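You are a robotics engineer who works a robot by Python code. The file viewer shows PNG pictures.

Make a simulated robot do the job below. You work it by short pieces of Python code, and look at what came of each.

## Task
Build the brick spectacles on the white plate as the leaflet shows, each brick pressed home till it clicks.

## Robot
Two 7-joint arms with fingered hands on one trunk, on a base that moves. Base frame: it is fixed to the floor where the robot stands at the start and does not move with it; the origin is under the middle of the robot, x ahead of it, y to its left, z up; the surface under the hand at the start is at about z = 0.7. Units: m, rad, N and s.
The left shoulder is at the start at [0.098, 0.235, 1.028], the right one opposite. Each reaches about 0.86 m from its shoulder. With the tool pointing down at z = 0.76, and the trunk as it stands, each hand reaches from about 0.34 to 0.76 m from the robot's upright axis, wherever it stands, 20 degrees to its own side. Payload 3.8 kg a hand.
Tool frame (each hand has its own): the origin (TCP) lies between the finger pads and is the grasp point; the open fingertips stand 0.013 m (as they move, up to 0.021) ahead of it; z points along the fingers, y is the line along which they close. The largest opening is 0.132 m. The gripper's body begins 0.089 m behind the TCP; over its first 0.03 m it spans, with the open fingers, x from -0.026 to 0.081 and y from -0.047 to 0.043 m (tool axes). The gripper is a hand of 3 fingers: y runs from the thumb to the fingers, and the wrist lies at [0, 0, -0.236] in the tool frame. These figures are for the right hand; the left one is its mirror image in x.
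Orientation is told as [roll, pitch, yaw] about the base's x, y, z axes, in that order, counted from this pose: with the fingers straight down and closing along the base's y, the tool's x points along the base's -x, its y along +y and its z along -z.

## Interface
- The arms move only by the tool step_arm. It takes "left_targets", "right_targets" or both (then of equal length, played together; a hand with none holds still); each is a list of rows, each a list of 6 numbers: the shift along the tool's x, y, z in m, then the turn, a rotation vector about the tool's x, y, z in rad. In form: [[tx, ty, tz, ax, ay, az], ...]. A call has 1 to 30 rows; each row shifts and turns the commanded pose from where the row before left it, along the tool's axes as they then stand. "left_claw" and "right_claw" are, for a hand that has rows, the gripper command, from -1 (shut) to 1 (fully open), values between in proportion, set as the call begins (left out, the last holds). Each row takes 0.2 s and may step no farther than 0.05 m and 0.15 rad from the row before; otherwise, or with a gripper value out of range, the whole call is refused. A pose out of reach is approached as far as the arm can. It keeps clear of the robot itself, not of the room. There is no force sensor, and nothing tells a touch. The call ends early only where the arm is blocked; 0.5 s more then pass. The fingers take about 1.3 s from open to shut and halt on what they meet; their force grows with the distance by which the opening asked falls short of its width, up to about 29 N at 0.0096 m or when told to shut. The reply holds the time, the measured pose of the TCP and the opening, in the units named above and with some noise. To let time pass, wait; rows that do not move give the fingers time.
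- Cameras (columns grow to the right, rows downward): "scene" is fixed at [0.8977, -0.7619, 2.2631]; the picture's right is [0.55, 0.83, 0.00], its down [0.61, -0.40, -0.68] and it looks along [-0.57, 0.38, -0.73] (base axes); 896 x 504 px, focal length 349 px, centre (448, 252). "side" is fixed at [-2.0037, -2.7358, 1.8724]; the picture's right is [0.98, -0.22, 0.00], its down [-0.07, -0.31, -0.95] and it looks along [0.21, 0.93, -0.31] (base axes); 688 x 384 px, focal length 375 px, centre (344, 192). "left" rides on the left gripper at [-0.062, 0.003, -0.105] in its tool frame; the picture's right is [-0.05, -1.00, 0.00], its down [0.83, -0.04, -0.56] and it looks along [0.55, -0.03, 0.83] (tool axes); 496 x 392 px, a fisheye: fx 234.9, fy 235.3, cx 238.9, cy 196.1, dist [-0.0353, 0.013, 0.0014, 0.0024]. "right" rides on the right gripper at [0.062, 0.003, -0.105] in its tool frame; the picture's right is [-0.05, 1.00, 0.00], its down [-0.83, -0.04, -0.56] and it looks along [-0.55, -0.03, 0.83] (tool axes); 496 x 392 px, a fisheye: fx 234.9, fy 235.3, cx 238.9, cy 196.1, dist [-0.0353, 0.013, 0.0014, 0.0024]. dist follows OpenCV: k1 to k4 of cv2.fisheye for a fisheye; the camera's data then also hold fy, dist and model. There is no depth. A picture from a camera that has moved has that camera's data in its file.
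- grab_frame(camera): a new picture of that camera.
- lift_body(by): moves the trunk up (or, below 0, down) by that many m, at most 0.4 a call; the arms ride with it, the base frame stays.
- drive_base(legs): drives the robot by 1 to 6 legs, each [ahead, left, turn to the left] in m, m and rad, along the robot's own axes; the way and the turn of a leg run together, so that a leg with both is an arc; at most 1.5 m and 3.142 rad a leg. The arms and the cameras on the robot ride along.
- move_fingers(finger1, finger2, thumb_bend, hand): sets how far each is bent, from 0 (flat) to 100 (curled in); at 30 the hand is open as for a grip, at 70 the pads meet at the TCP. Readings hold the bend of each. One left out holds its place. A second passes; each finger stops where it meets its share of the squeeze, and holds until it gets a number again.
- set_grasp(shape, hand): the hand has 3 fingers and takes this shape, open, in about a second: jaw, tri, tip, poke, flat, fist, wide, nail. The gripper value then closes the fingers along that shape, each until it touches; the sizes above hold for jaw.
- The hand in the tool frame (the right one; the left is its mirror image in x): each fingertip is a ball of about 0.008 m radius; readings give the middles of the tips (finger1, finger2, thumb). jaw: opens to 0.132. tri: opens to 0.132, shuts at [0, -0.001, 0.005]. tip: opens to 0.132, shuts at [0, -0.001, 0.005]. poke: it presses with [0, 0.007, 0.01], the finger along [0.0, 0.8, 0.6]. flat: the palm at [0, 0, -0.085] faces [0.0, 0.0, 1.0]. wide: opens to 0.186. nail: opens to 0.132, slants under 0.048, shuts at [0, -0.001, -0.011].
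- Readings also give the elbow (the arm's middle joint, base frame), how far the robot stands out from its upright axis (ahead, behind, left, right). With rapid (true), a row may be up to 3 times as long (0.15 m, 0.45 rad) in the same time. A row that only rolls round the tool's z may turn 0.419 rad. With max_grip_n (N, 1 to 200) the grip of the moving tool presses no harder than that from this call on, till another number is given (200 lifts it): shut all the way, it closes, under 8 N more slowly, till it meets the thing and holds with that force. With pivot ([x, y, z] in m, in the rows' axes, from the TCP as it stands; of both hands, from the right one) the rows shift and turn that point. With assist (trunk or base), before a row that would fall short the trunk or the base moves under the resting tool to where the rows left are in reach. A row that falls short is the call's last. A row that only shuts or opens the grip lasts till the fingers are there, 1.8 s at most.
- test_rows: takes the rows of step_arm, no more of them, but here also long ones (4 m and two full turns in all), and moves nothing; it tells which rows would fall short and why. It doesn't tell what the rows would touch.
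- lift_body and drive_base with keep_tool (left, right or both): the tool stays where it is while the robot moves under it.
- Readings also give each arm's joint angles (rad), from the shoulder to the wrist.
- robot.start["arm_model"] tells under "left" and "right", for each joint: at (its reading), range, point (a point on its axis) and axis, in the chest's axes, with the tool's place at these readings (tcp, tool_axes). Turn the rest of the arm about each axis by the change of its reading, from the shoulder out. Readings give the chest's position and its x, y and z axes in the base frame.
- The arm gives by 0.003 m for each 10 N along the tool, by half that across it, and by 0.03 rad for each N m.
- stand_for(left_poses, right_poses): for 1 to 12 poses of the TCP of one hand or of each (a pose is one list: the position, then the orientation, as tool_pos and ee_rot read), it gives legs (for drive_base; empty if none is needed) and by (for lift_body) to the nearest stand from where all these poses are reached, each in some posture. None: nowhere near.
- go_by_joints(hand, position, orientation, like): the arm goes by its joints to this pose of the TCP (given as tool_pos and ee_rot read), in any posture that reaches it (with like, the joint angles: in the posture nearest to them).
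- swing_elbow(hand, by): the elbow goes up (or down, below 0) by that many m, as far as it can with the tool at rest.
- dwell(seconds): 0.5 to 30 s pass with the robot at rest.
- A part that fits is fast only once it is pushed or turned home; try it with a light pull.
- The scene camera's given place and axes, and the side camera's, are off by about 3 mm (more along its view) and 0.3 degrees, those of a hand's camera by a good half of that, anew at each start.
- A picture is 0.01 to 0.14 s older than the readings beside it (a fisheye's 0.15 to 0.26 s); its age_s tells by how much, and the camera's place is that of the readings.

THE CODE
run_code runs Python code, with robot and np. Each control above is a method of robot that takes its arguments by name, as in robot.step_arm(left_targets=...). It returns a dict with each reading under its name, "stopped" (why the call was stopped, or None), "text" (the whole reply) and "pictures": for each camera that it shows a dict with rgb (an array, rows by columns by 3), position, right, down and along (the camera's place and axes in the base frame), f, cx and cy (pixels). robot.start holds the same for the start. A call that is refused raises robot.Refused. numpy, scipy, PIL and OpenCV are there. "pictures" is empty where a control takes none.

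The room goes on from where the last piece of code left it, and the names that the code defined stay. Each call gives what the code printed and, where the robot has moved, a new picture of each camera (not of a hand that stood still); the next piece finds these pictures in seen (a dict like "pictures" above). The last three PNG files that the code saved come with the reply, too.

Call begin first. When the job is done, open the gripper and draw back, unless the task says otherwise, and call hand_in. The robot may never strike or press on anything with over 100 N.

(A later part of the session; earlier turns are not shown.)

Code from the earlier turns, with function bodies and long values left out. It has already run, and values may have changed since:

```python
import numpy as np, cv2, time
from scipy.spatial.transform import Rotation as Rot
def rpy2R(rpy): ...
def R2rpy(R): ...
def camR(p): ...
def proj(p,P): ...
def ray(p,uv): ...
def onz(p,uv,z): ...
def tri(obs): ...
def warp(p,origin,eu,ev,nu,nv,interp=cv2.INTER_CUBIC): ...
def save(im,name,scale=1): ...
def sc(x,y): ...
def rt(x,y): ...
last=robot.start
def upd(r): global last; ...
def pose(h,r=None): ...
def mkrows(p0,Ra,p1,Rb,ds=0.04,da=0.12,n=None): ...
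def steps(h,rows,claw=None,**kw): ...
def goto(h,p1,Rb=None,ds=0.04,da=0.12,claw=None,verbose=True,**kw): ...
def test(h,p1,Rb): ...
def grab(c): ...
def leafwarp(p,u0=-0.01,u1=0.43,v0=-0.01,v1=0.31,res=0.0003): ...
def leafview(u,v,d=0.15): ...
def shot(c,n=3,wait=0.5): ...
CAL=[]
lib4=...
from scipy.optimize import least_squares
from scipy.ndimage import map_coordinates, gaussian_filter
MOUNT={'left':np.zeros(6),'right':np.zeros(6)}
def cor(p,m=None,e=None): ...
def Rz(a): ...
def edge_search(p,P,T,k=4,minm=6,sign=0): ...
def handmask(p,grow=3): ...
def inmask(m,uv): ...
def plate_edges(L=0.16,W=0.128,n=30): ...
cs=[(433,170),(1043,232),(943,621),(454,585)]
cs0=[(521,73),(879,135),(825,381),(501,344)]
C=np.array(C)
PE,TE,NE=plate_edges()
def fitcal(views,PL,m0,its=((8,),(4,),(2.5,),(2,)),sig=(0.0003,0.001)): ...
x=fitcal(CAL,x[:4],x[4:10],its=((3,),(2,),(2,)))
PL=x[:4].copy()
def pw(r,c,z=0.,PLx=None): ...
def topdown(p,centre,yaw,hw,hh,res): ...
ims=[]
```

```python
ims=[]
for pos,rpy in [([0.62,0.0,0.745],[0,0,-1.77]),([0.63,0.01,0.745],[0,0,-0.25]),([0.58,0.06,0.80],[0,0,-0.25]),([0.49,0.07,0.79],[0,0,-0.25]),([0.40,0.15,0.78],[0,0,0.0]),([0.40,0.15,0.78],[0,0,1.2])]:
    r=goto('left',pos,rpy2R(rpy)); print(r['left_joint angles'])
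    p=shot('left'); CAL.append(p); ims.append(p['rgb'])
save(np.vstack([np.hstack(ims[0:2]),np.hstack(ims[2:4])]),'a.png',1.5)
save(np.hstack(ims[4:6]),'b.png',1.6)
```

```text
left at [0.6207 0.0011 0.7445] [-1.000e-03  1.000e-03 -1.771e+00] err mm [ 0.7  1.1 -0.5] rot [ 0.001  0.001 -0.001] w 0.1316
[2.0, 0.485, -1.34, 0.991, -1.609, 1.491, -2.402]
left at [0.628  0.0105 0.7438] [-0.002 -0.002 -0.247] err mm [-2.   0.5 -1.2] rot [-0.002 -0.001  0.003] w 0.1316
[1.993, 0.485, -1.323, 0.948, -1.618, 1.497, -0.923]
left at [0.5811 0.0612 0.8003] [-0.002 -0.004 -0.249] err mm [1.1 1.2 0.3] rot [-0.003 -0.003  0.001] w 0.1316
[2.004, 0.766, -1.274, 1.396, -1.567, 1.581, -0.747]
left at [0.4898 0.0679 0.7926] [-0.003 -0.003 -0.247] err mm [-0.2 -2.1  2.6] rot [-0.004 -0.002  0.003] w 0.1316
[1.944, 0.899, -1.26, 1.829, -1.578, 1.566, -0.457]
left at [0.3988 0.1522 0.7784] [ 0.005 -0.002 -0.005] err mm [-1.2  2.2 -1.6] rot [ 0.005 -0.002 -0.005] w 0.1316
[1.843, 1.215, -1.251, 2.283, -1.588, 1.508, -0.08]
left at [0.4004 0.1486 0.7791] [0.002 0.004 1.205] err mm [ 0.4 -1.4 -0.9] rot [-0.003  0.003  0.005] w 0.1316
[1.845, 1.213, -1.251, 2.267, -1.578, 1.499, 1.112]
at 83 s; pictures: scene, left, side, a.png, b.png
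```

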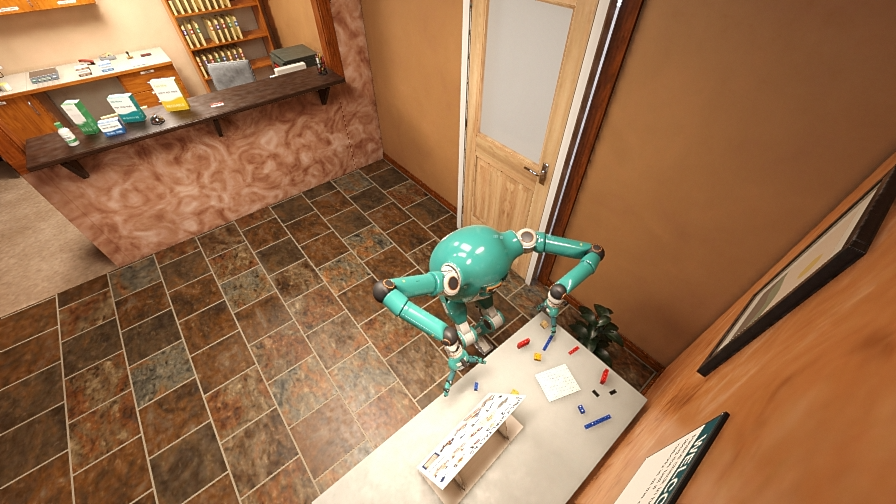

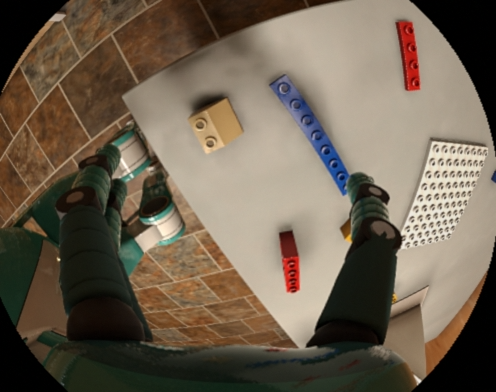

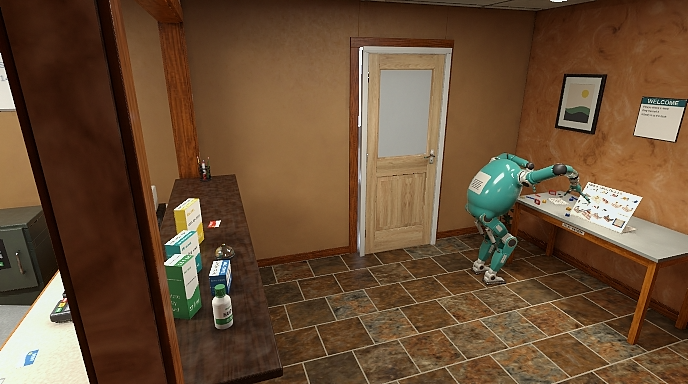

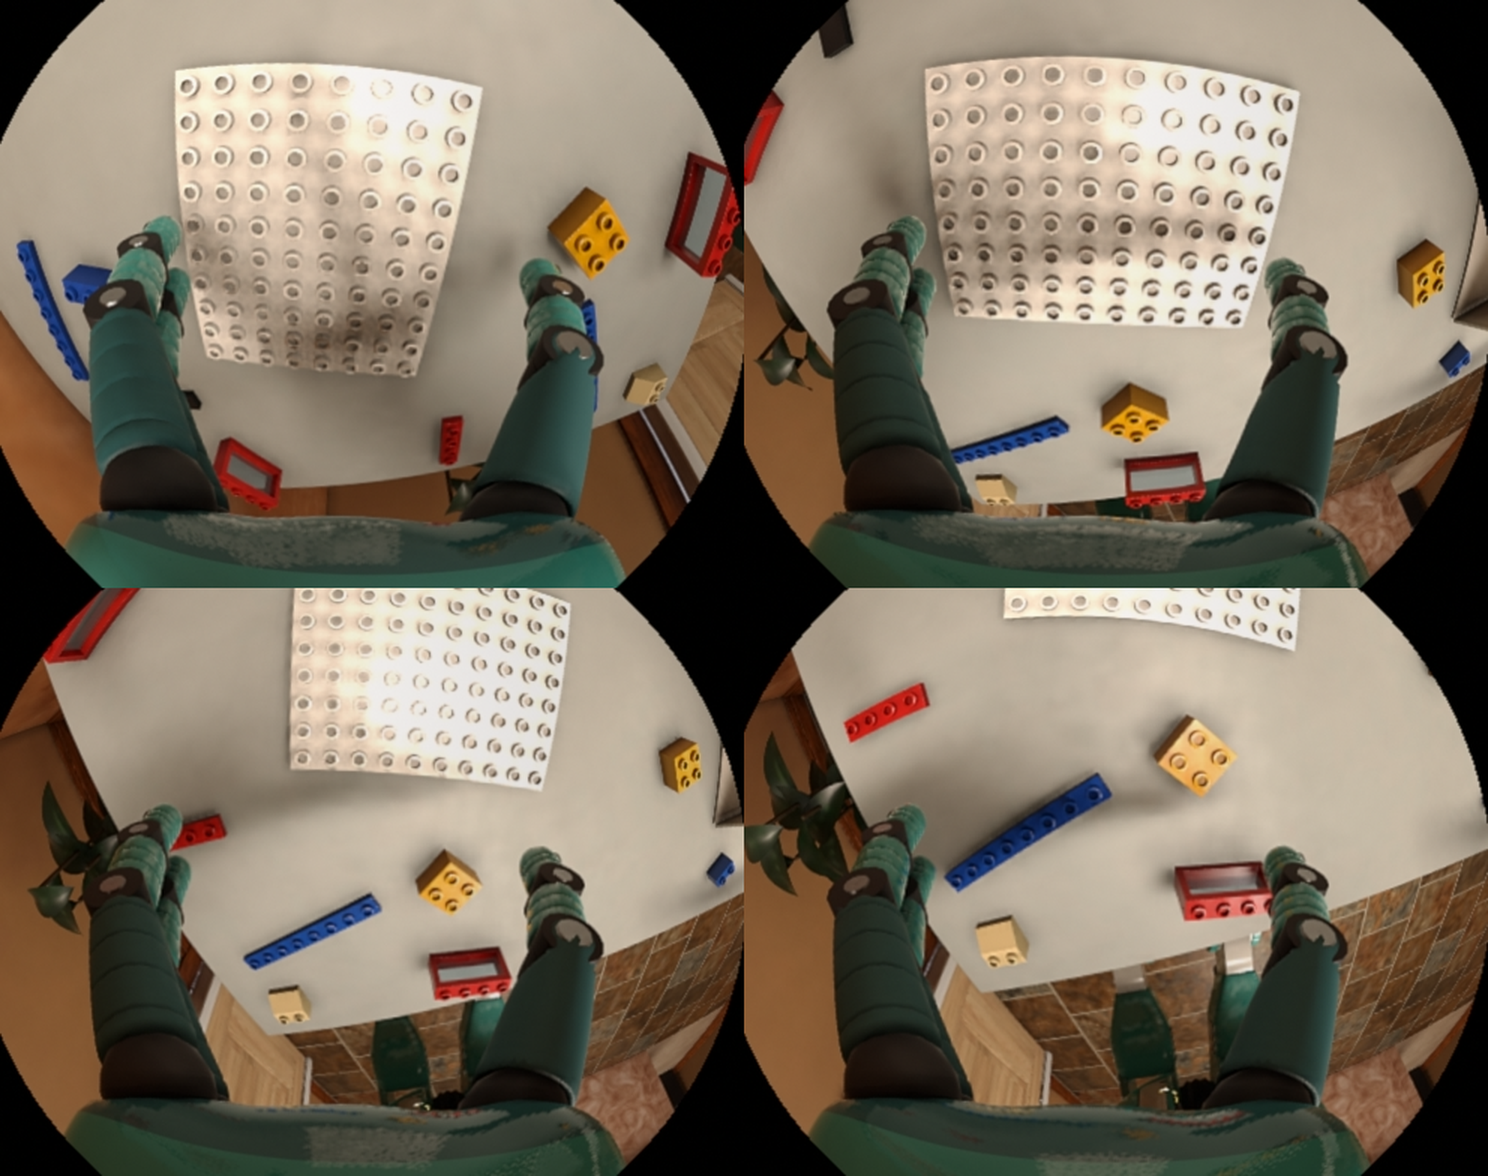

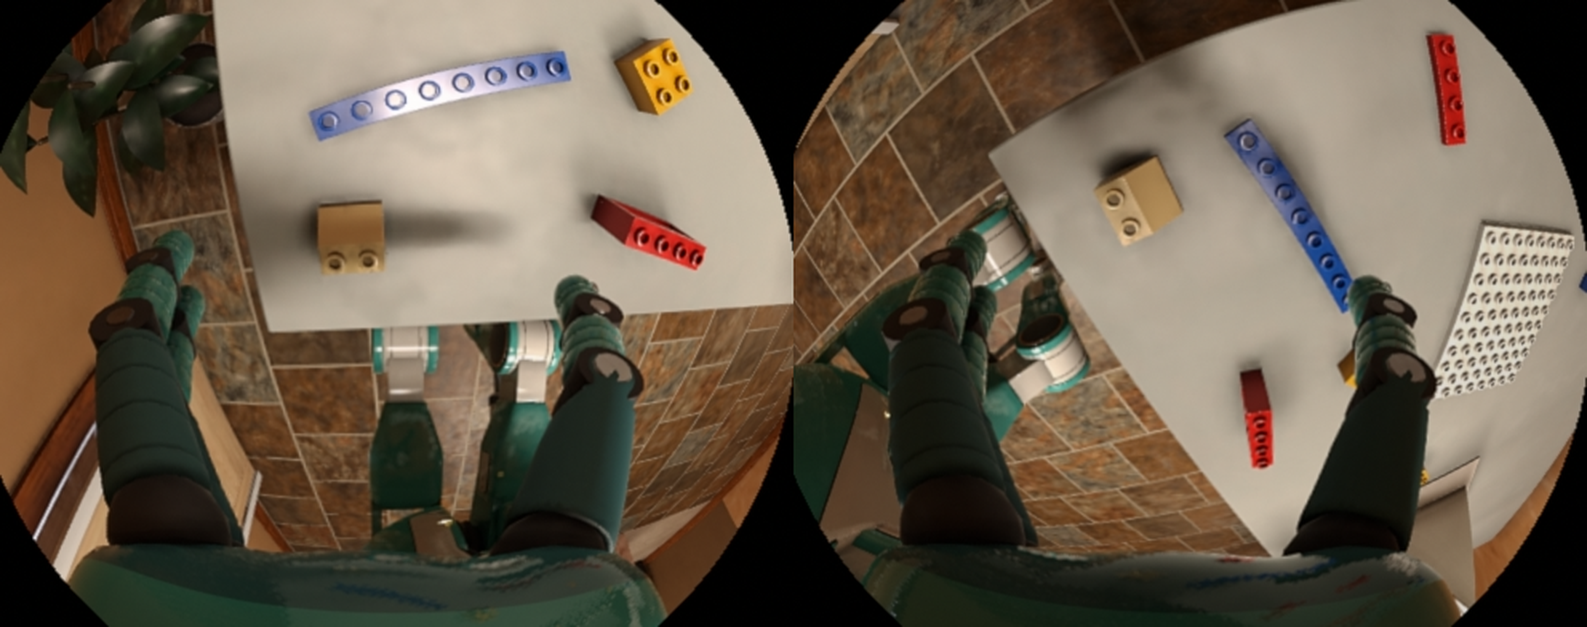

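```python
lib5 = r'''
from scipy.spatial import ConvexHull
DIM=dict(P=0.016,gap=0.0002,H=0.0192,h=0.0064,lip=0.0034,stud=0.0036)
# part frame: origin middle of the underside; x = rows (away), y = -columns
KIND=dict(plate=(8,10,'h'),yel=(2,2,'H'),tan=(2,2,'H'),win=(1,4,'2H'),b2=(2,1,'H'),b8=(8,1,'h'),r4=(1,4,'h'),tile=(1,2,'h'))
def height(kind,D=None):
    D=D or DIM; k=KIND[kind][2]; return {'h':D['h'],'H':D['H'],'2H':2*D['H']}[k]
def verts(kind,D=None):
    D=D or DIM; nx,ny,_=KIND[kind]; a=nx*D['P']/2-D['gap']; b=ny*D['P']/2-D['gap']; H=height(kind,D)
    if kind=='tan': prof=[(-a,0),(a,0),(a,H),(0,H),(-a,D['lip'])]
    else: prof=[(-a,0),(a,0),(a,H),(-a,H)]
    return np.array([[x,s*b,z] for s in(-1,1) for x,z in prof])
def studs(kind,D=None):
    D=D or DIM; nx,ny,_=KIND[kind]
    if kind=='tile': return np.zeros((0,3))
    S=np.array([[(i-(nx-1)/2)*D['P'],(j-(ny-1)/2)*D['P'],height(kind,D)] for i in range(nx) for j in range(ny)])
    return S[S[:,0]>0] if kind=='tan' else S
_topo={}
def topo(kind,sp=0.003):
    if kind in _topo: return _topo[kind]
    V=verts(kind); n=len(V)//2; faces=[list(range(n)),list(range(n,2*n))]+[[i,(i+1)%n,(i+1)%n+n,i+n] for i in range(n)]
    c=V.mean(0); FN=[];FD=[]
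    for f in faces:
        N=np.cross(V[f[1]]-V[f[0]],V[f[2]]-V[f[0]]); N/=np.linalg.norm(N)
        if N@(V[f[0]]-c)<0:N=-N
        FN.append(N);FD.append(N@V[f[0]])
    E={}
    for fi,f in enumerate(faces):
        for a,b in zip(f,f[1:]+f[:1]): E.setdefault((min(a,b),max(a,b)),[]).append(fi)
    A=[];B=[];S=[];F=[]
    for (a,b),fs in E.items():
        L=np.linalg.norm(V[a]-V[b]); m=max(1,int(L/(sp if L<0.07 else 0.005)))
        if L<0.005: continue
        mg=min(0.0018/L,0.5)
        for s in (np.linspace(mg,1-mg,m) if m>1 else [0.5]): A.append(a);B.append(b);S.append(s);F.append(fs)
    _topo[kind]=dict(A=np.array(A),B=np.array(B),S=np.array(S),F=np.array(F),FN=np.array(FN),FD=np.array(FD),E=E); return _topo[kind]
def samples(kind,D=None):
    t=topo(kind); V=verts(kind,D); d=V[t['B']]-V[t['A']]
    return V[t['A']]+d*t['S'][:,None], d/np.linalg.norm(d,axis=1)[:,None]
def poseR(x):
    return Rz(x[3]) if len(x)==4 else Rz(x[3])@Rot.from_rotvec([x[4],x[5],0]).as_matrix()
def hits(kind,pos,R,P,C,grow=0.0008,own=False):
    """is the sight line from P to camera C blocked by this part (or its studs)"""
    t=topo(kind); p=(P-pos)@R; d=(C-pos)@R-p; out=np.zeros(len(P),bool)
    if not own:
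        num=(t['FD']+grow)[None]-p@t['FN'].T; den=d@t['FN'].T
        with np.errstate(divide='ignore',invalid='ignore'): tt=num/den
        t0=np.max(np.where(den<0,tt,-1e9),1); t1=np.min(np.where(den>0,tt,1e9),1)
        L=np.linalg.norm(d,axis=1)
        out|=(t0<t1)&(t1*L>0.004)&(t0<1)
    S=studs(kind)
    if len(S):
        for z in (0.001,DIM['stud']+0.0005):
            with np.errstate(divide='ignore',invalid='ignore'): tt=(S[0,2]+z-p[:,2])/d[:,2]
            q=p[:,:2]+d[:,:2]*tt[:,None]
            out|=(tt>0)&(tt<1)&(np.linalg.norm(q[:,None]-S[None,:,:2],axis=2).min(1)<0.0055)
    return out
def observe(q,kind,pos,R,k,others=(),D=None,minm=5,bottom=True,mask=None):
    t=topo(kind); Pl,Tl=samples(kind,D); P=Pl@R.T+pos; T=Tl@R.T
    v=q['position']-P; dist=np.linalg.norm(v,axis=1); v/=dist[:,None]
    f=np.einsum('ijk,ik->ij',(t['FN']@R.T)[t['F']],v)
    vis=f.max(1)>0.1
    # drop edges that run too near a parallel edge (a face seen edge-on)
    thin=(f>0)&(f<0.18); vis&=~thin.any(1)
    if KIND[kind][2]=='h':
        side=np.abs(t['FN'][t['F']][:,:,2])<0.5
        narrow=((f>0)&side&(f*height(kind)*q['f']/dist[:,None]<3)).any(1); vis&=~narrow
    isb=(np.abs(Pl[:,2])<1e-6)
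    if not bottom or kind=='plate': vis&=~isb
    vis&=~hits(kind,pos,R,P,q['position'],own=True)
    for ok_,op,oR in others: vis&=~hits(ok_,op,oR,P,q['position'])
    idx=np.where(vis)[0]
    if len(idx)==0: return idx,np.zeros((0,2)),np.zeros((0,2))
    uv,n,st,ok=edge_search(q,P[idx],T[idx],k,minm)
    if mask is not None: ok&=~inmask(mask,uv)&~inmask(mask,proj(q,P[idx]))
    return idx[ok],uv[ok],n[ok]
def draw(q,items,scale=4,box=None,obs=None,col=(0,255,0)):
    if box is None:
        uv=np.vstack([proj(q,verts(k)@R.T+pos) for k,pos,R in items]); lo=uv.min(0)-14; hi=uv.max(0)+14
        box=(int(max(lo[0],0)),int(max(lo[1],0)),int(min(hi[0],q['rgb'].shape[1])),int(min(hi[1],q['rgb'].shape[0])))
    x0,y0,x1,y1=box
    im=cv2.resize(q['rgb'][y0:y1,x0:x1],None,fx=scale,fy=scale,interpolation=cv2.INTER_CUBIC)
    for k,pos,R in items:
        t=topo(k); V=verts(k)@R.T+pos
        for (a,b),fs in t['E'].items():
            if max((t['FN'][f]@R.T)@(q['position']-V[a]) for f in fs)<=0: continue
            L=np.linalg.norm(V[a]-V[b])
            uv=proj(q,V[a]+np.linspace(0,1,max(2,int(L/0.002)+1))[:,None]*(V[b]-V[a]))
            for u in uv: cv2.circle(im,tuple((((u-[x0,y0]+0.5)*scale-0.5)*16).round().astype(int).tolist()),20,col,-1,cv2.LINE_AA,4)
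        S=studs(k)
        if len(S):
            for u in proj(q,(S+[0,0,DIM['stud']])@R.T+pos): cv2.circle(im,tuple((((u-[x0,y0]+0.5)*scale-0.5)*16).round().astype(int).tolist()),24,(255,0,255),-1,cv2.LINE_AA,4)
    return im
def tile(ims,cols,W=None,H=None):
    W=W or max(i.shape[1] for i in ims); H=H or max(i.shape[0] for i in ims); rows=(len(ims)+cols-1)//cols
    out=np.zeros((rows*H,cols*W,3),np.uint8)
    for j,i in enumerate(ims):
        i=i[:H,:W]; out[(j//cols)*H:(j//cols)*H+i.shape[0],(j%cols)*W:(j%cols)*W+i.shape[1]]=i
    return out
def fitpart(views,kind,x0,ks=(6,3,2,2),free=(0,1,3),others=(),verbose=True,bottom=True,prior=None):
    x=np.array(x0,float); free=list(free); qs=[cor(p) for p in views]; ms=[handmask(p,4) for p in views]; Pl,_=samples(kind)
    pr=np.array([.01,.01,.01,.3,.1,.1] if prior is None else prior)[:len(x)]
    for k in ks:
        obs=[observe(q,kind,x[:3],poseR(x),k,others,mask=m,bottom=bottom) for q,m in zip(qs,ms)]
        def res(y):
            z=x.copy(); z[free]=y; P=Pl@poseR(z).T+z[:3]
            return np.concatenate([np.einsum('ij,ij->i',proj(q,P[i])-uv,n)/0.5 for q,(i,uv,n) in zip(qs,obs) if len(i)]+[((z-x0)/pr)[free]])
        s=least_squares(res,x[free],loss='cauchy' if k<4 else 'soft_l1',x_scale=1e-3); x[free]=s.x
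    if verbose: print(kind,x.round(4),'n',[len(o[0]) for o in obs],'med px',(np.median(np.abs(s.fun))*0.5).round(2))
    return x
'''
open('lib5.py','w').write(lib5); exec(lib5)
ZT=PL[2]-0.0064
q=cor(CAL[10]); print('tan',onz(q,np.array([(320,202),(383,201)])/1.6,ZT+0.003),onz(q,np.array([(322,275),(383,273)])/1.6,ZT+0.019))
print('b8',onz(q,np.array([(315,126),(567,66)])/1.6,ZT+0.006))
print('y1',onz(q,np.array([(634,51),(672,38),(692,90),(658,115)])/1.6,ZT+0.019))
print('w1',onz(q,np.array([(632,231),(703,262)])/1.6,ZT+0.038))
q=cor(CAL[9]); print('r4',onz(q,(np.array([(848,730),(926,694)])-[744,588])/1.5,ZT+0.006))
q=cor(CAL[1]); print('y2',onz(q,np.array([(1252,543),(1311,505),(1316,570),(1259,604)])/3,ZT+0.019))
q=cor(CAL[0]); print('w2',onz(q,np.array([(177,170),(260,60)])/2.5,ZT+0.038))
```

```text
tan [[0.40519507 0.18160106 0.70195674]
 [0.40679215 0.14984198 0.70195674]] [[0.37171823 0.17876874 0.71795674]
 [0.37425297 0.14812856 0.71795674]]
b8 [[0.44470736 0.18364811 0.70495674]
 [0.489942   0.06474339 0.70495674]]
y1 [[ 0.50742821  0.03427054  0.71795674]
 [ 0.52397081  0.01003803  0.71795674]
 [ 0.50089487 -0.00969609  0.71795674]
 [ 0.47901536  0.01276144  0.71795674]]
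w1 [[ 0.41748243  0.02834884  0.73695674]
 [ 0.40855623 -0.03691985  0.73695674]]
r4 [[0.57375938 0.2161687  0.70495674]
 [0.57196429 0.15216053 0.70495674]]
y2 [[ 0.5804768  -0.17552225  0.71795674]
 [ 0.59311907 -0.20375866  0.71795674]
 [ 0.56299532 -0.21901302  0.71795674]
 [ 0.55175984 -0.18942487  0.71795674]]
w2 [[0.72500357 0.2205414  0.73695674]
 [0.75556307 0.16598391 0.73695674]]
at 83 s; pictures: none, as the robot has not moved
```

```python
OBJ={'plate':['plate',np.r_[PL[:2],ZT,PL[3]]],
'tan':['tan',np.array([0.3895,0.1646,ZT,np.pi+0.06])],
'b8a':['b8',np.array([0.4673,0.1242,ZT,np.arctan2(-0.1189,0.0452)])],
'y1':['yel',np.array([0.5028,0.0118,ZT,np.arctan2(0.0206,0.0257)])],
'w1':['win',np.array([0.413,-0.004,ZT,-0.136])],
'r4':['r4',np.array([0.5729,0.184,ZT,-0.03])],
'y2':['yel',np.array([0.572,-0.197,ZT,0.45])],
'w2':['win',np.array([0.740,0.193,ZT,0.51])]}
def items(excl=()): return [(k,x[:3],poseR(x)) for n,(k,x) in OBJ.items() if n not in excl]
for n in OBJ:
    if n!='plate': OBJ[n][1]=fitpart(CAL,OBJ[n][0],OBJ[n][1],others=items([n]))
def bundle(views,names,ks=(2.5,2,2),sig=(0.0003,0.001),dkeys=('P','H','h','gap','lip'),dsig=(0.0003,0.002,0.002,0.0002,0.002)):
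    global ZT
    nv=len(views); no=len(names); nd=len(dkeys)
    x=np.r_[MOUNT['left'],MOUNT['right'],ZT,[DIM[k] for k in dkeys],np.concatenate([OBJ[n][1][[0,1,3]] for n in names]),np.zeros(6*nv)]
    d0=x[13:13+nd].copy(); o0=13+nd; e0=o0+3*no
    ms=[handmask(p,5) for p in views]
    def un(x):
        D=dict(DIM); D.update(zip(dkeys,x[13:o0]))
        ps=[(OBJ[n][0],np.r_[x[o0+3*j:o0+3*j+2],x[12]],Rz(x[o0+3*j+2])) for j,n in enumerate(names)]
        qs=[cor(p,x[0:6] if p['cam']=='left' else x[6:12],x[e0+6*i:e0+6*i+6]) for i,p in enumerate(views)]
        return D,ps,qs
    for k in ks:
        D,ps,qs=un(x); obs=[]
        for i,q in enumerate(qs):
            o=[]
            for j,(kd,pos,R) in enumerate(ps):
                if np.linalg.norm(pos-q['position'])>0.3: o.append((np.zeros(0,int),np.zeros((0,2)),np.zeros((0,2)))); continue
                o.append(observe(q,kd,pos,R,k,[a for jj,a in enumerate(ps) if jj!=j],D,mask=ms[i]))
            obs.append(o)
        def res(x):
            D,ps,qs=un(x); Ps=[samples(kd,D)[0]@R.T+pos for kd,pos,R in ps]; out=[]
            for i,q in enumerate(qs):
                P=np.vstack([Ps[j][o[0]] for j,o in enumerate(obs[i])]); uv=np.vstack([o[1] for o in obs[i]]); n=np.vstack([o[2] for o in obs[i]])
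                r=np.einsum('ij,ij->i',proj(q,P)-uv,n)/0.4 if len(P) else np.zeros(0)
                out.append(0.5*np.sign(r)*np.sqrt(np.log1p(r*r)))
            e=x[e0:].reshape(-1,6); out+=[(e[:,:3]/sig[0]).ravel(),(e[:,3:]/sig[1]).ravel(),x[0:3]/0.002,x[3:6]/0.004,x[6:9]/0.002,x[9:12]/0.004,(x[13:o0]-d0)/np.array(dsig)]
            return np.concatenate(out)
        s=least_squares(res,x,x_scale=1e-3,max_nfev=15); x=s.x
        print(k,'cost',round(s.cost,1),len(s.fun),'L',(x[:6]*1000).round(2),'R',(x[6:12]*1000).round(2),'ZT',x[12].round(4),dict(zip(dkeys,(x[13:o0]*1000).round(2).tolist())))
    print((x[e0:].reshape(-1,6)*1000).round(2))
    D,ps,qs=un(x); 
    return x,D,ps,qs
import time; t0=time.time()
names=list(OBJ); xb,D,ps,qs=bundle(CAL,names); print(time.time()-t0)
```

```text
tan [0.3894 0.1651 0.699  3.2644] n [71, 69, 46, 1, 69, 64, 63, 74, 69, 70, 40, 32] med px 0.52
b8 [ 0.468   0.1248  0.699  -1.2081] n [21, 18, 14, 52, 32, 3, 12, 28, 20, 28, 58, 20] med px 0.5
yel [0.5014 0.0127 0.699  0.7559] n [72, 67, 67, 15, 70, 41, 38, 66, 74, 62, 68, 19] med px 0.44
win [ 4.14e-01 -2.00e-04  6.99e-01 -1.17e-01] n [61, 72, 73, 50, 18, 66, 43, 62, 63, 60, 45, 44] med px 0.47
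r4 [ 0.5724  0.1868  0.699  -0.0045] n [24, 0, 19, 1, 33, 32, 32, 0, 14, 35, 0, 67] med px 0.34
yel [ 0.573  -0.1956  0.699   0.4251] n [68, 66, 18, 58, 32, 0, 0, 64, 62, 0, 0, 1] med px 0.41
win [0.7411 0.1939 0.699  0.4342] n [92, 66, 0, 0, 35, 72, 72, 24, 29, 0, 0, 0] med px 0.34
2.5 cost 116.6 2591 L [ 2.21 -0.42 -0.12 -1.07  0.99 -0.45] R [ 0.  0. -0. -0. -0. -0.] ZT 0.6993 {'P': 16.05, 'H': 18.7, 'h': 5.83, 'gap': 0.39, 'lip': 5.99}
2 cost 92.3 2553 L [ 2.22 -0.49 -0.15 -1.34  0.91 -0.35] R [-0. -0. -0.  0.  0. -0.] ZT 0.6993 {'P': 16.06, 'H': 18.71, 'h': 5.74, 'gap': 0.38, 'lip': 6.34}
2 cost 92.4 2552 L [ 2.23 -0.49 -0.15 -1.36  0.84 -0.38] R [ 0.  0. -0. -0. -0. -0.] ZT 0.6993 {'P': 16.06, 'H': 18.71, 'h': 5.75, 'gap': 0.38, 'lip': 6.36}
[[ 0.21 -0.07  0.1  -0.27 -0.56 -0.12]
 [ 0.2   0.12 -0.2   0.24 -0.34  0.95]
 [ 0.13  0.09  0.26  0.26  0.2   0.61]
 [-0.2  -0.08  0.17 -0.06  0.61  0.36]
 [-0.54 -0.32  0.18 -0.71  1.29  0.02]
 [-0.26 -0.49 -0.65 -1.49  0.28 -0.05]
 [ 0.32  0.41  0.16  0.94 -0.52 -0.56]
 [ 0.54  0.21 -0.25  0.54 -0.93 -0.38]
 [-0.33  0.29  0.06  0.49  0.44 -1.32]
 [-0.51 -0.05 -0.05  0.04  1.09  0.79]
 [ 0.15  0.21 -0.09  0.15 -0.52 -0.91]
 [ 0.29 -0.33  0.31 -1.15 -0.64  0.65]]
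11.305576801300049
at 83 s; pictures: none, as the robot has not moved
```

```python
DIM['lip']=0.0064; DIM['gap']=0.0003; _topo.clear()
MOUNT['left']=xb[:6].copy(); ZT=xb[12]
for n,(kd,pos,R) in zip(names,ps): OBJ[n][1]=np.r_[pos,np.arctan2(R[1,0],R[0,0])]
xb,D,ps,qs=bundle(CAL,names,ks=(2,2),dkeys=('H','h','gap','lip'),dsig=(0.002,0.002,0.0002,0.002))
MOUNT['left']=xb[:6].copy(); ZT=xb[12]
for n,(kd,pos,R) in zip(names,ps): OBJ[n][1]=np.r_[pos,np.arctan2(R[1,0],R[0,0])]; print(n,OBJ[n][1].round(4))
def it(n): k,x=OBJ[n]; return (k,x[:3],poseR(x))
ims=[draw(qs[i],[it(n)],5) for i,n in [(10,'tan'),(11,'tan'),(6,'tan'),(9,'tan'),(6,'y1'),(7,'y1'),(9,'w1'),(6,'w1'),(11,'r4'),(2,'r4'),(7,'y2'),(1,'w2')]]
save(tile(ims,4,400,420),'a.png')
```

```text
2 cost 100.8 2599 L [ 2.26 -0.26 -0.03 -1.17  1.16 -0.85] R [ 0.  0. -0.  0. -0. -0.] ZT 0.6997 {'H': 18.67, 'h': 5.89, 'gap': 0.34, 'lip': 6.47}
2 cost 93.4 2538 L [ 2.25 -0.29 -0.05 -1.35  1.2  -0.79] R [-0. -0.  0.  0. -0. -0.] ZT 0.6997 {'H': 18.66, 'h': 5.88, 'gap': 0.34, 'lip': 6.52}
[[ 0.16 -0.09 -0.02 -0.24 -0.52 -0.13]
 [ 0.11  0.19 -0.25  0.4  -0.22  0.89]
 [ 0.01  0.12  0.23  0.4   0.38  0.51]
 [-0.31 -0.05  0.15  0.05  0.89  0.33]
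 [-0.56 -0.26  0.15 -0.62  1.33  0.05]
 [-0.27 -0.48 -0.64 -1.46  0.42  0.08]
 [ 0.3   0.41  0.22  1.04 -0.36 -0.38]
 [ 0.48  0.28 -0.22  0.7  -0.79 -0.41]
 [-0.32  0.25  0.01  0.47  0.49 -1.34]
 [-0.35 -0.1   0.03  0.12  0.84  0.69]
 [ 0.34  0.13 -0.03 -0.11 -0.92 -0.86]
 [ 0.4  -0.4   0.37 -1.3  -0.92  0.65]]
plate [ 0.6394  0.0044  0.6997 -0.2485]
tan [ 0.3899  0.165   0.6997 -3.0378]
b8a [ 0.4676  0.1247  0.6997 -1.2088]
y1 [0.501  0.0128 0.6997 0.7569]
w1 [ 4.137e-01 -4.000e-04  6.997e-01 -1.111e-01]
r4 [ 0.5718  0.1863  0.6997 -0.0049]
y2 [ 0.5727 -0.1945  0.6997  0.4179]
w2 [0.7407 0.1939 0.6997 0.4378]
at 83 s; pictures: a.png
```

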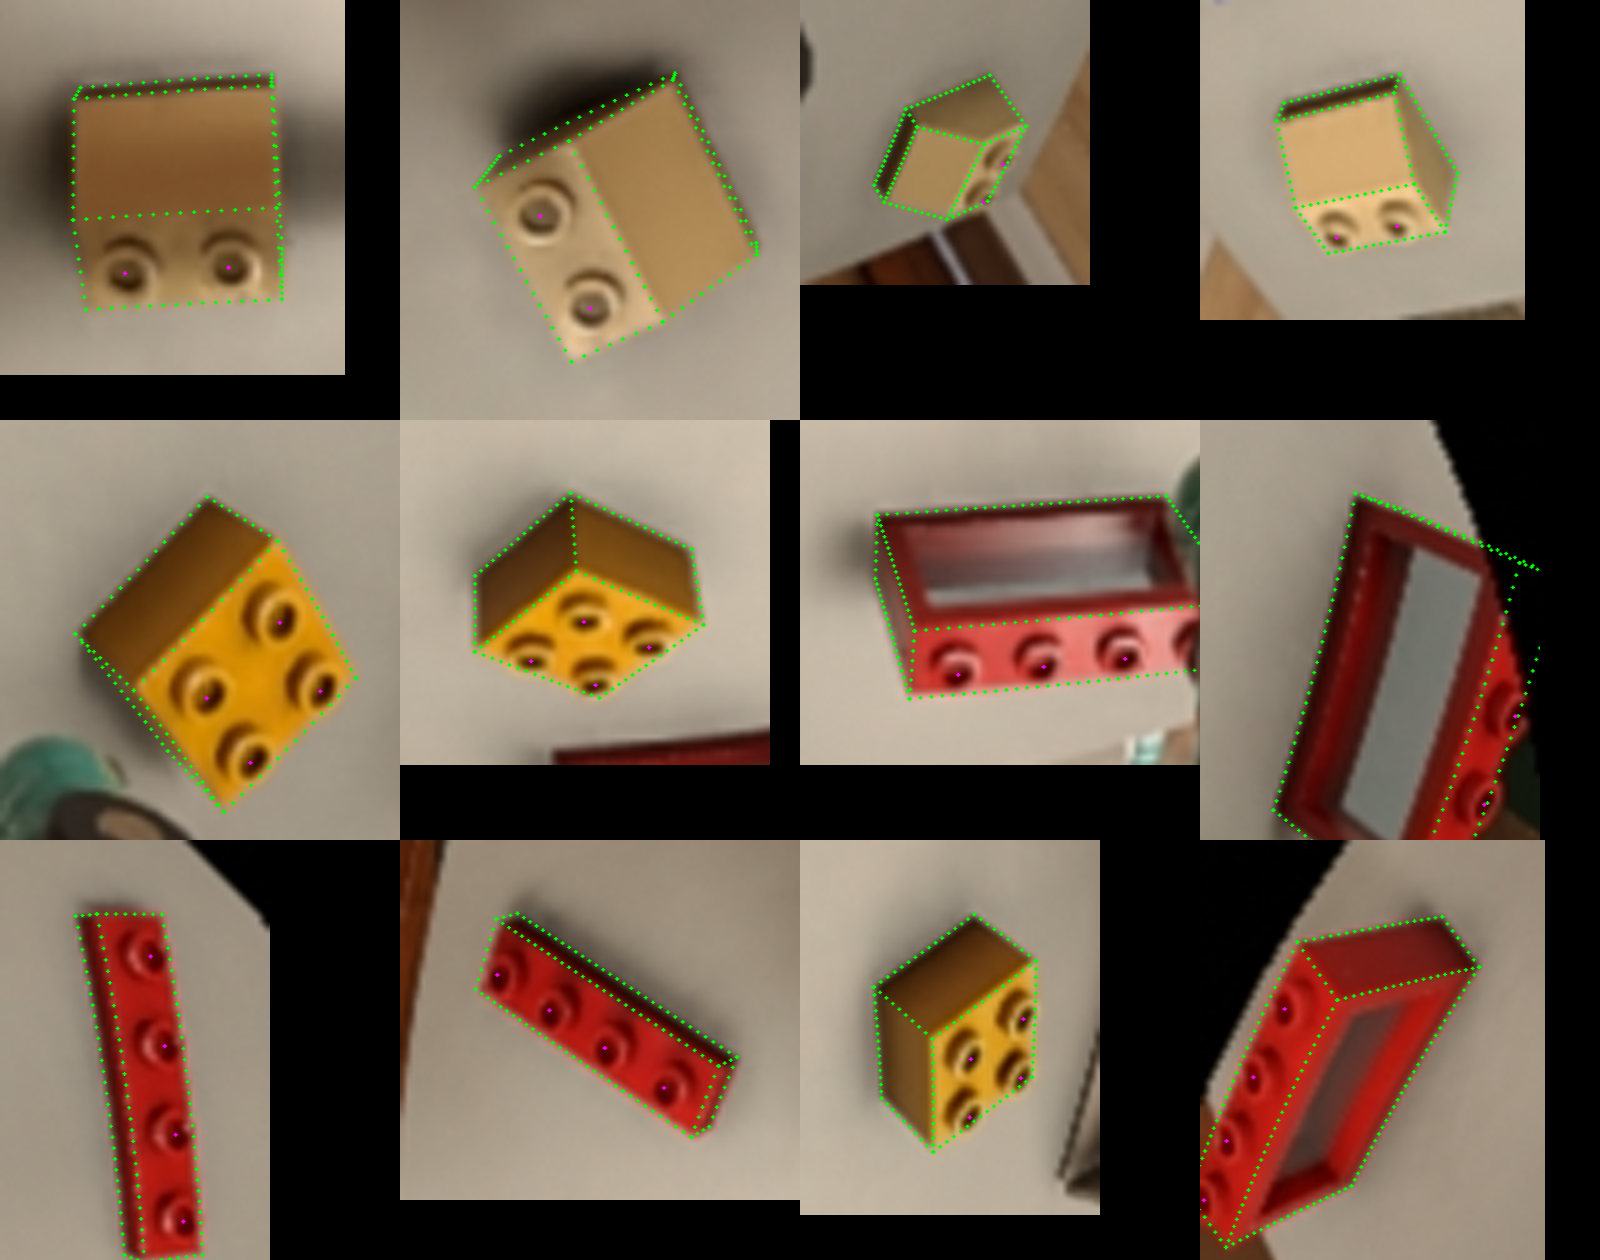

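```python
lib4=lib4.replace("img=p['rgb'].astype(float)\n    prof=0","img=255*(p['rgb']/255.)**GAM\n    prof=0")
lib4=lib4.replace("mag=np.linalg.norm(g,axis=2)/np.sqrt(3)","sc_=(np.maximum(prof.mean((1,2)),3)/255)**(1/GAM-1)/GAM\n    mag=np.linalg.norm(g,axis=2)/np.sqrt(3)*sc_[:,None]")
lib4=lib4.replace("MOUNT={'left':np.zeros(6),'right':np.zeros(6)}","MOUNT=globals().get('MOUNT',{'left':np.zeros(6),'right':np.zeros(6)})")
exec(lib4); open('lib4.py','w').write(lib4)
DIM['hp']=0.0064; KIND['plate']=(8,10,'hp')
def height(kind,D=None):
    D=D or DIM; k=KIND[kind][2]; return {'h':D['h'],'H':D['H'],'2H':2*D['H'],'hp':D['hp']}[k]
lib5=lib5.replace("if KIND[kind][2]=='h':","if KIND[kind][2] in('h','hp'):")
src=lib5[lib5.index('def observe'):lib5.index('def draw')]; exec(src)
for GAM in (1.6,2.2):
    xb,D,ps,qs=bundle(CAL,names,ks=(2.5,2),dkeys=('P','H','h','hp','gap','lip'),dsig=(0.0003,0.002,0.002,0.002,0.0002,0.002))
    print([ (n,p[1].round(4)[:2],round(np.arctan2(p[2][1,0],p[2][0,0]),4)) for n,p in zip(names,ps)])
```

```text
2.5 cost 97.8 2573 L [ 2.12 -0.25  0.02 -0.95  1.36 -0.48] R [-0.  0.  0.  0.  0. -0.] ZT 0.6991 {'P': 15.96, 'H': 18.98, 'h': 5.89, 'hp': 6.59, 'gap': 0.23, 'lip': 6.81}
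2 cost 84.9 2587 L [ 2.13 -0.27  0.02 -1.02  1.34 -0.49] R [-0.  0.  0. -0. -0. -0.] ZT 0.6991 {'P': 15.96, 'H': 18.97, 'h': 5.88, 'hp': 6.6, 'gap': 0.23, 'lip': 7.0}
[[ 0.2  -0.13  0.02 -0.37 -0.59 -0.11]
 [ 0.18  0.11 -0.19  0.39 -0.36  0.87]
 [ 0.14  0.08  0.28  0.05  0.15  0.12]
 [-0.17 -0.06  0.18 -0.14  0.43  0.27]
 [-0.55 -0.3   0.23 -0.72  1.19  0.16]
 [-0.23 -0.49 -0.56 -1.41  0.34  0.18]
 [ 0.32  0.42  0.29  0.99 -0.64 -0.28]
 [ 0.53  0.23 -0.21  0.54 -1.08 -0.38]
 [-0.29  0.23  0.    0.19  0.33 -1.65]
 [-0.5  -0.02 -0.07 -0.07  1.14  0.89]
 [ 0.13  0.25 -0.17  0.36 -0.42 -0.75]
 [ 0.23 -0.33  0.2  -1.04 -0.32  0.75]]
[('plate', array([0.6395, 0.0044]), np.float64(-0.2488)), ('tan', array([0.3895, 0.1651]), np.float64(-3.038)), ('b8a', array([0.4674, 0.1247]), np.float64(-1.2089)), ('y1', array([0.5007, 0.0128]), np.float64(0.7569)), ('w1', array([ 4.135e-01, -2.000e-04]), np.float64(-0.1115)), ('r4', array([0.5717, 0.1864]), np.float64(-0.0063)), ('y2', array([ 0.5725, -0.195 ]), np.float64(0.4161)), ('w2', array([0.7409, 0.1941]), np.float64(0.4395))]
2.5 cost 105.4 2577 L [ 2.08 -0.24  0.05 -0.99  1.5  -0.45] R [-0. -0. -0.  0. -0. -0.] ZT 0.699 {'P': 15.93, 'H': 19.16, 'h': 6.25, 'hp': 6.74, 'gap': 0.16, 'lip': 7.26}
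2 cost 91.3 2607 L [ 2.11 -0.26  0.04 -1.01  1.37 -0.44] R [0. 0. 0. 0. 0. 0.] ZT 0.699 {'P': 15.93, 'H': 19.16, 'h': 6.23, 'hp': 6.71, 'gap': 0.16, 'lip': 7.36}
[[ 0.21 -0.13  0.02 -0.37 -0.61 -0.12]
 [ 0.17  0.11 -0.2   0.41 -0.39  0.88]
 [ 0.15  0.09  0.29  0.09  0.14  0.13]
 [-0.16 -0.05  0.18 -0.12  0.46  0.3 ]
 [-0.55 -0.3   0.22 -0.72  1.16  0.16]
 [-0.23 -0.49 -0.53 -1.4   0.43  0.19]
 [ 0.32  0.43  0.31  0.97 -0.5  -0.35]
 [ 0.52  0.21 -0.24  0.61 -1.04 -0.39]
 [-0.28  0.21 -0.02  0.19  0.34 -1.67]
 [-0.5  -0.   -0.08 -0.12  1.23  0.92]
 [ 0.14  0.26 -0.2   0.5  -0.35 -0.66]
 [ 0.21 -0.35  0.24 -1.01 -0.35  0.69]]
[('plate', array([0.6395, 0.0044]), np.float64(-0.2488)), ('tan', array([0.3895, 0.1651]), np.float64(-3.0388)), ('b8a', array([0.4674, 0.1247]), np.float64(-1.2087)), ('y1', array([0.5006, 0.0128]), np.float64(0.7567)), ('w1', array([ 4.135e-01, -1.000e-04]), np.float64(-0.1114)), ('r4', array([0.5716, 0.1863]), np.float64(-0.0075)), ('y2', array([ 0.5725, -0.195 ]), np.float64(0.4161)), ('w2', array([0.7409, 0.194 ]), np.float64(0.4397))]
at 83 s; pictures: none, as the robot has not moved
```

```python
GAM=2.2
DIM.update(P=0.01595,H=0.0192,h=0.0064,hp=0.0066,gap=0.00015,lip=0.007); _topo.clear()
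MOUNT['left']=xb[:6].copy(); ZT=xb[12]
for n,(kd,pos,R) in zip(names,ps): OBJ[n][1]=np.r_[pos,np.arctan2(R[1,0],R[0,0])]
# given mount (camera in tool frame) from paired readings
def getmount(h,n=6):
    A=[];B=[]
    for i in range(n):
        r=upd(robot.dwell(seconds=0.5)); p,R=pose(h); c=grab(h)
        A.append(R.T@(c['position']-p)); B.append(R.T@camR(c))
    print(np.std(A,0)*1000)
    return np.mean(A,0),Rot.from_matrix(B).mean().as_matrix()
GM={'left':getmount('left',10)}; print(GM)
r=steps('left',[[0,0,-0.0,0,0,0]],claw=-0.1)
print(r['pictures'].keys())
tp,tR=pose('left'); c=r['pictures'].get('left')
if c is not None: print(tR.T@(c['position']-tp),tR.T@camR(c))
goto('left',[0.387,0.165,0.76],rpy2R([0,0,0.103]))
for i in range(4): goto('left',[0.387,0.165,0.76],rpy2R([0,0,0.103]))
for d in [0.0003]*4+[-0.0003]*4:
    r=steps('left',[[d,0,0,0,0,0]]); print(d,r['left_tool_pos'],r['left_ee_rot'],r['t'])
```

```text
[0.02796082 0.0108711  0.00010719]
{'left': (array([-0.06339866,  0.00371013, -0.10530765]), array([[-5.16147584e-02,  8.31086749e-01,  5.53742478e-01],
       [-9.98667070e-01, -4.29493116e-02, -2.86258621e-02],
       [-7.71643044e-06, -5.54481895e-01,  8.32195787e-01]]))}
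dict_keys([])
left at [0.3875 0.1652 0.7598] [0.003 0.002 0.105] err mm [ 0.5  0.2 -0.2] rot [0.003 0.002 0.002] w 0.0591
left at [0.3859 0.1647 0.7603] [-0.002 -0.003  0.105] err mm [-1.1 -0.3  0.3] rot [-0.002 -0.003  0.002] w 0.0591
left at [0.3866 0.165  0.7612] [-0.002 -0.001  0.105] err mm [-0.4  0.   1.2] rot [-0.002 -0.001  0.002] w 0.0591
left at [0.3895 0.1639 0.7577] [0.003 0.004 0.097] err mm [ 2.5 -1.1 -2.3] rot [ 0.003  0.004 -0.006] w 0.0591
left at [0.3875 0.1669 0.7622] [ 0.001 -0.003  0.103] err mm [0.5 1.9 2.2] rot [ 0.001 -0.003  0.   ] w 0.0591
0.0003 [0.3853, 0.1656, 0.7614] [0.001, -0.002, 0.103] 95.2
0.0003 [0.3853, 0.1657, 0.7613] [0.001, -0.002, 0.103] 95.5
0.0003 [0.3853, 0.1658, 0.7613] [0.001, -0.002, 0.103] 95.8
0.0003 [0.3856, 0.1664, 0.7607] [0.001, -0.002, 0.103] 96.2
-0.0003 [0.3834, 0.1665, 0.7613] [0.001, -0.002, 0.103] 96.7
-0.0003 [0.3857, 0.1673, 0.7617] [0.001, -0.002, 0.103] 97.4
-0.0003 [0.3841, 0.1661, 0.7621] [0.001, -0.002, 0.103] 97.7
-0.0003 [0.384, 0.1662, 0.7621] [0.001, -0.002, 0.103] 98.0
at 98 s; pictures: scene, left, side
```

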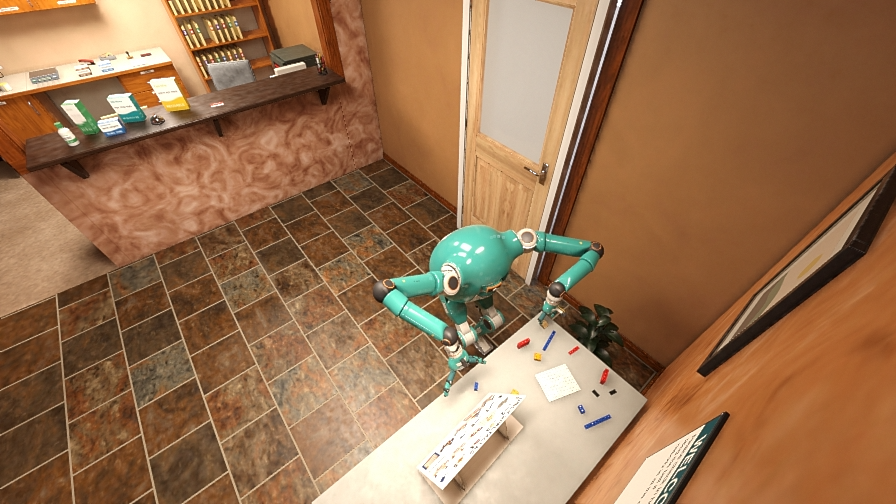

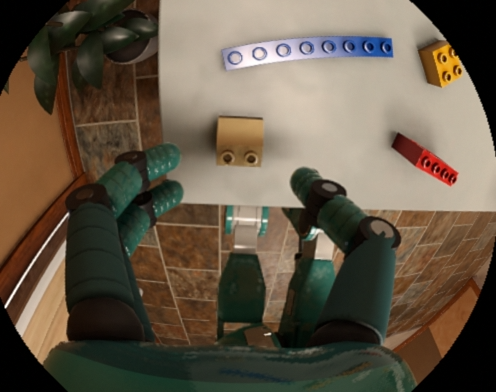

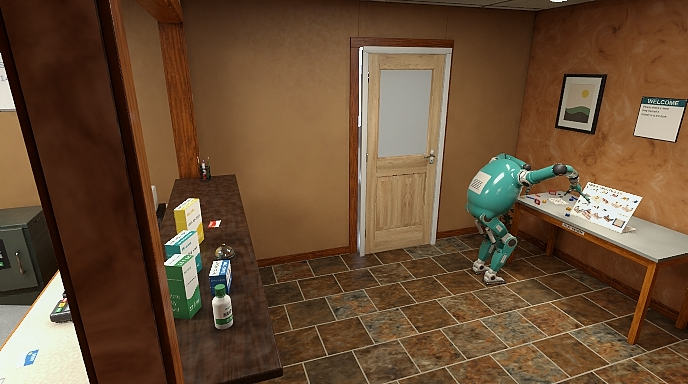

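```python
for d in [0,0,0.0005,0.0005,0.0005,0.0005,0,-0.0005,-0.0005,-0.0005,-0.0005,0.002,-0.002,0.002,-0.002]:
    r=steps('left',[[d,0,0,0,0,0]]); a=np.array(r['left_tool_pos'])
    p=shot('left',n=2); b=np.array(last['left_tool_pos'])
    xx=fitpart([p],'tan',OBJ['tan'][1],ks=(4,2,2),verbose=False)
    q=cor(p)
    print(d,(a*1000).round(1),(b*1000).round(1),last['left_ee_rot'],'cam',(p['position']*1000).round(1),'tan',(xx[:2]*1000).round(2),'cam-by-image',((p['position']-xx[:3]+OBJ['tan'][1][:3])*1000).round(2)[:2],last['left_joint angles'])
```

```text
0 [384.1 166.2 762.1] [384.1 166.2 762.1] [0.001, -0.002, 0.103] cam [446.1 175.6 867.6] tan [389.58 163.76] cam-by-image [446.04 176.97] [1.778, 1.267, -1.265, 2.339, -1.644, 1.464, 0.024]
0 [384.1 166.2 762.1] [384.1 166.2 762.1] [0.001, -0.002, 0.103] cam [446.1 175.6 867.6] tan [389.59 163.75] cam-by-image [446.04 176.97] [1.778, 1.267, -1.267, 2.339, -1.644, 1.464, 0.024]
0.0005 [384.1 166.2 762.1] [384.1 166.2 762.1] [0.001, -0.002, 0.103] cam [446.1 175.6 867.6] tan [389.59 163.76] cam-by-image [446.03 176.96] [1.778, 1.267, -1.265, 2.339, -1.644, 1.464, 0.024]
0.0005 [384.1 166.2 762.1] [384.1 166.2 762.1] [0.001, -0.002, 0.103] cam [446.1 175.6 867.6] tan [389.59 163.76] cam-by-image [446.03 176.97] [1.778, 1.267, -1.267, 2.339, -1.644, 1.464, 0.024]
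0.0005 [384.1 166.2 762.1] [384.1 166.2 762.1] [0.001, -0.002, 0.103] cam [446.1 175.6 867.6] tan [389.59 163.75] cam-by-image [446.04 176.98] [1.778, 1.267, -1.265, 2.339, -1.644, 1.464, 0.024]
0.0005 [384.8 166.2 760.4] [384.8 166.2 760.4] [0.001, -0.002, 0.103] cam [445.3 176.  867.4] tan [389.96 163.76] cam-by-image [444.86 177.37] [1.778, 1.271, -1.265, 2.342, -1.644, 1.464, 0.026]
0 [384.8 166.3 760.4] [384.9 166.2 760.4] [0.001, -0.002, 0.103] cam [445.3 176.  867.4] tan [389.9  163.69] cam-by-image [444.93 177.44] [1.778, 1.271, -1.265, 2.342, -1.644, 1.464, 0.026]
-0.0005 [384.8 166.2 760.4] [384.8 166.2 760.4] [0.001, -0.002, 0.103] cam [445.3 176.  867.4] tan [389.92 163.7 ] cam-by-image [444.9  177.43] [1.778, 1.269, -1.265, 2.342, -1.644, 1.464, 0.026]
-0.0005 [385.5 165.6 761.1] [385.1 165.8 761.1] [0.001, -0.002, 0.103] cam [445.7 175.7 867.4] tan [389.85 163.73] cam-by-image [445.37 177.09] [1.778, 1.269, -1.265, 2.34, -1.644, 1.464, 0.024]
-0.0005 [385.9 165.4 761.1] [385.9 165.3 761.1] [0.001, -0.002, 0.103] cam [446.8 176.  866.8] tan [390.09 164.24] cam-by-image [446.23 176.89] [1.778, 1.265, -1.265, 2.337, -1.644, 1.464, 0.024]
-0.0005 [385.9 165.3 761.2] [385.9 165.3 761.1] [0.001, -0.002, 0.103] cam [446.7 175.9 866.7] tan [390.09 164.29] cam-by-image [446.14 176.73] [1.778, 1.265, -1.265, 2.337, -1.644, 1.464, 0.024]
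0.002 [383.2 165.6 760.7] [383.6 165.8 760.7] [0.001, -0.002, 0.103] cam [443.8 175.9 865.9] tan [388.8  164.17] cam-by-image [444.53 176.86] [1.778, 1.267, -1.265, 2.344, -1.644, 1.464, 0.028]
-0.002 [386.  167.9 762.3] [385.9 168.  762.2] [0.001, -0.002, 0.103] cam [446.8 176.4 867.4] tan [388.97 164.06] cam-by-image [447.36 177.46] [1.777, 1.269, -1.264, 2.335, -1.644, 1.464, 0.019]
0.002 [384.1 164.3 761. ] [384.2 164.3 761.1] [0.001, -0.002, 0.103] cam [445.8 176.3 866.2] tan [390.39 164.81] cam-by-image [444.94 176.62] [1.778, 1.265, -1.264, 2.342, -1.646, 1.466, 0.028]
-0.002 [385.5 165.4 761.6] [385.4 165.4 761.6] [0.001, -0.002, 0.103] cam [446.6 175.4 866.6] tan [389.94 164.04] cam-by-image [446.19 176.49] [1.777, 1.265, -1.264, 2.337, -1.644, 1.466, 0.024]
at 112 s; pictures: scene, side
```

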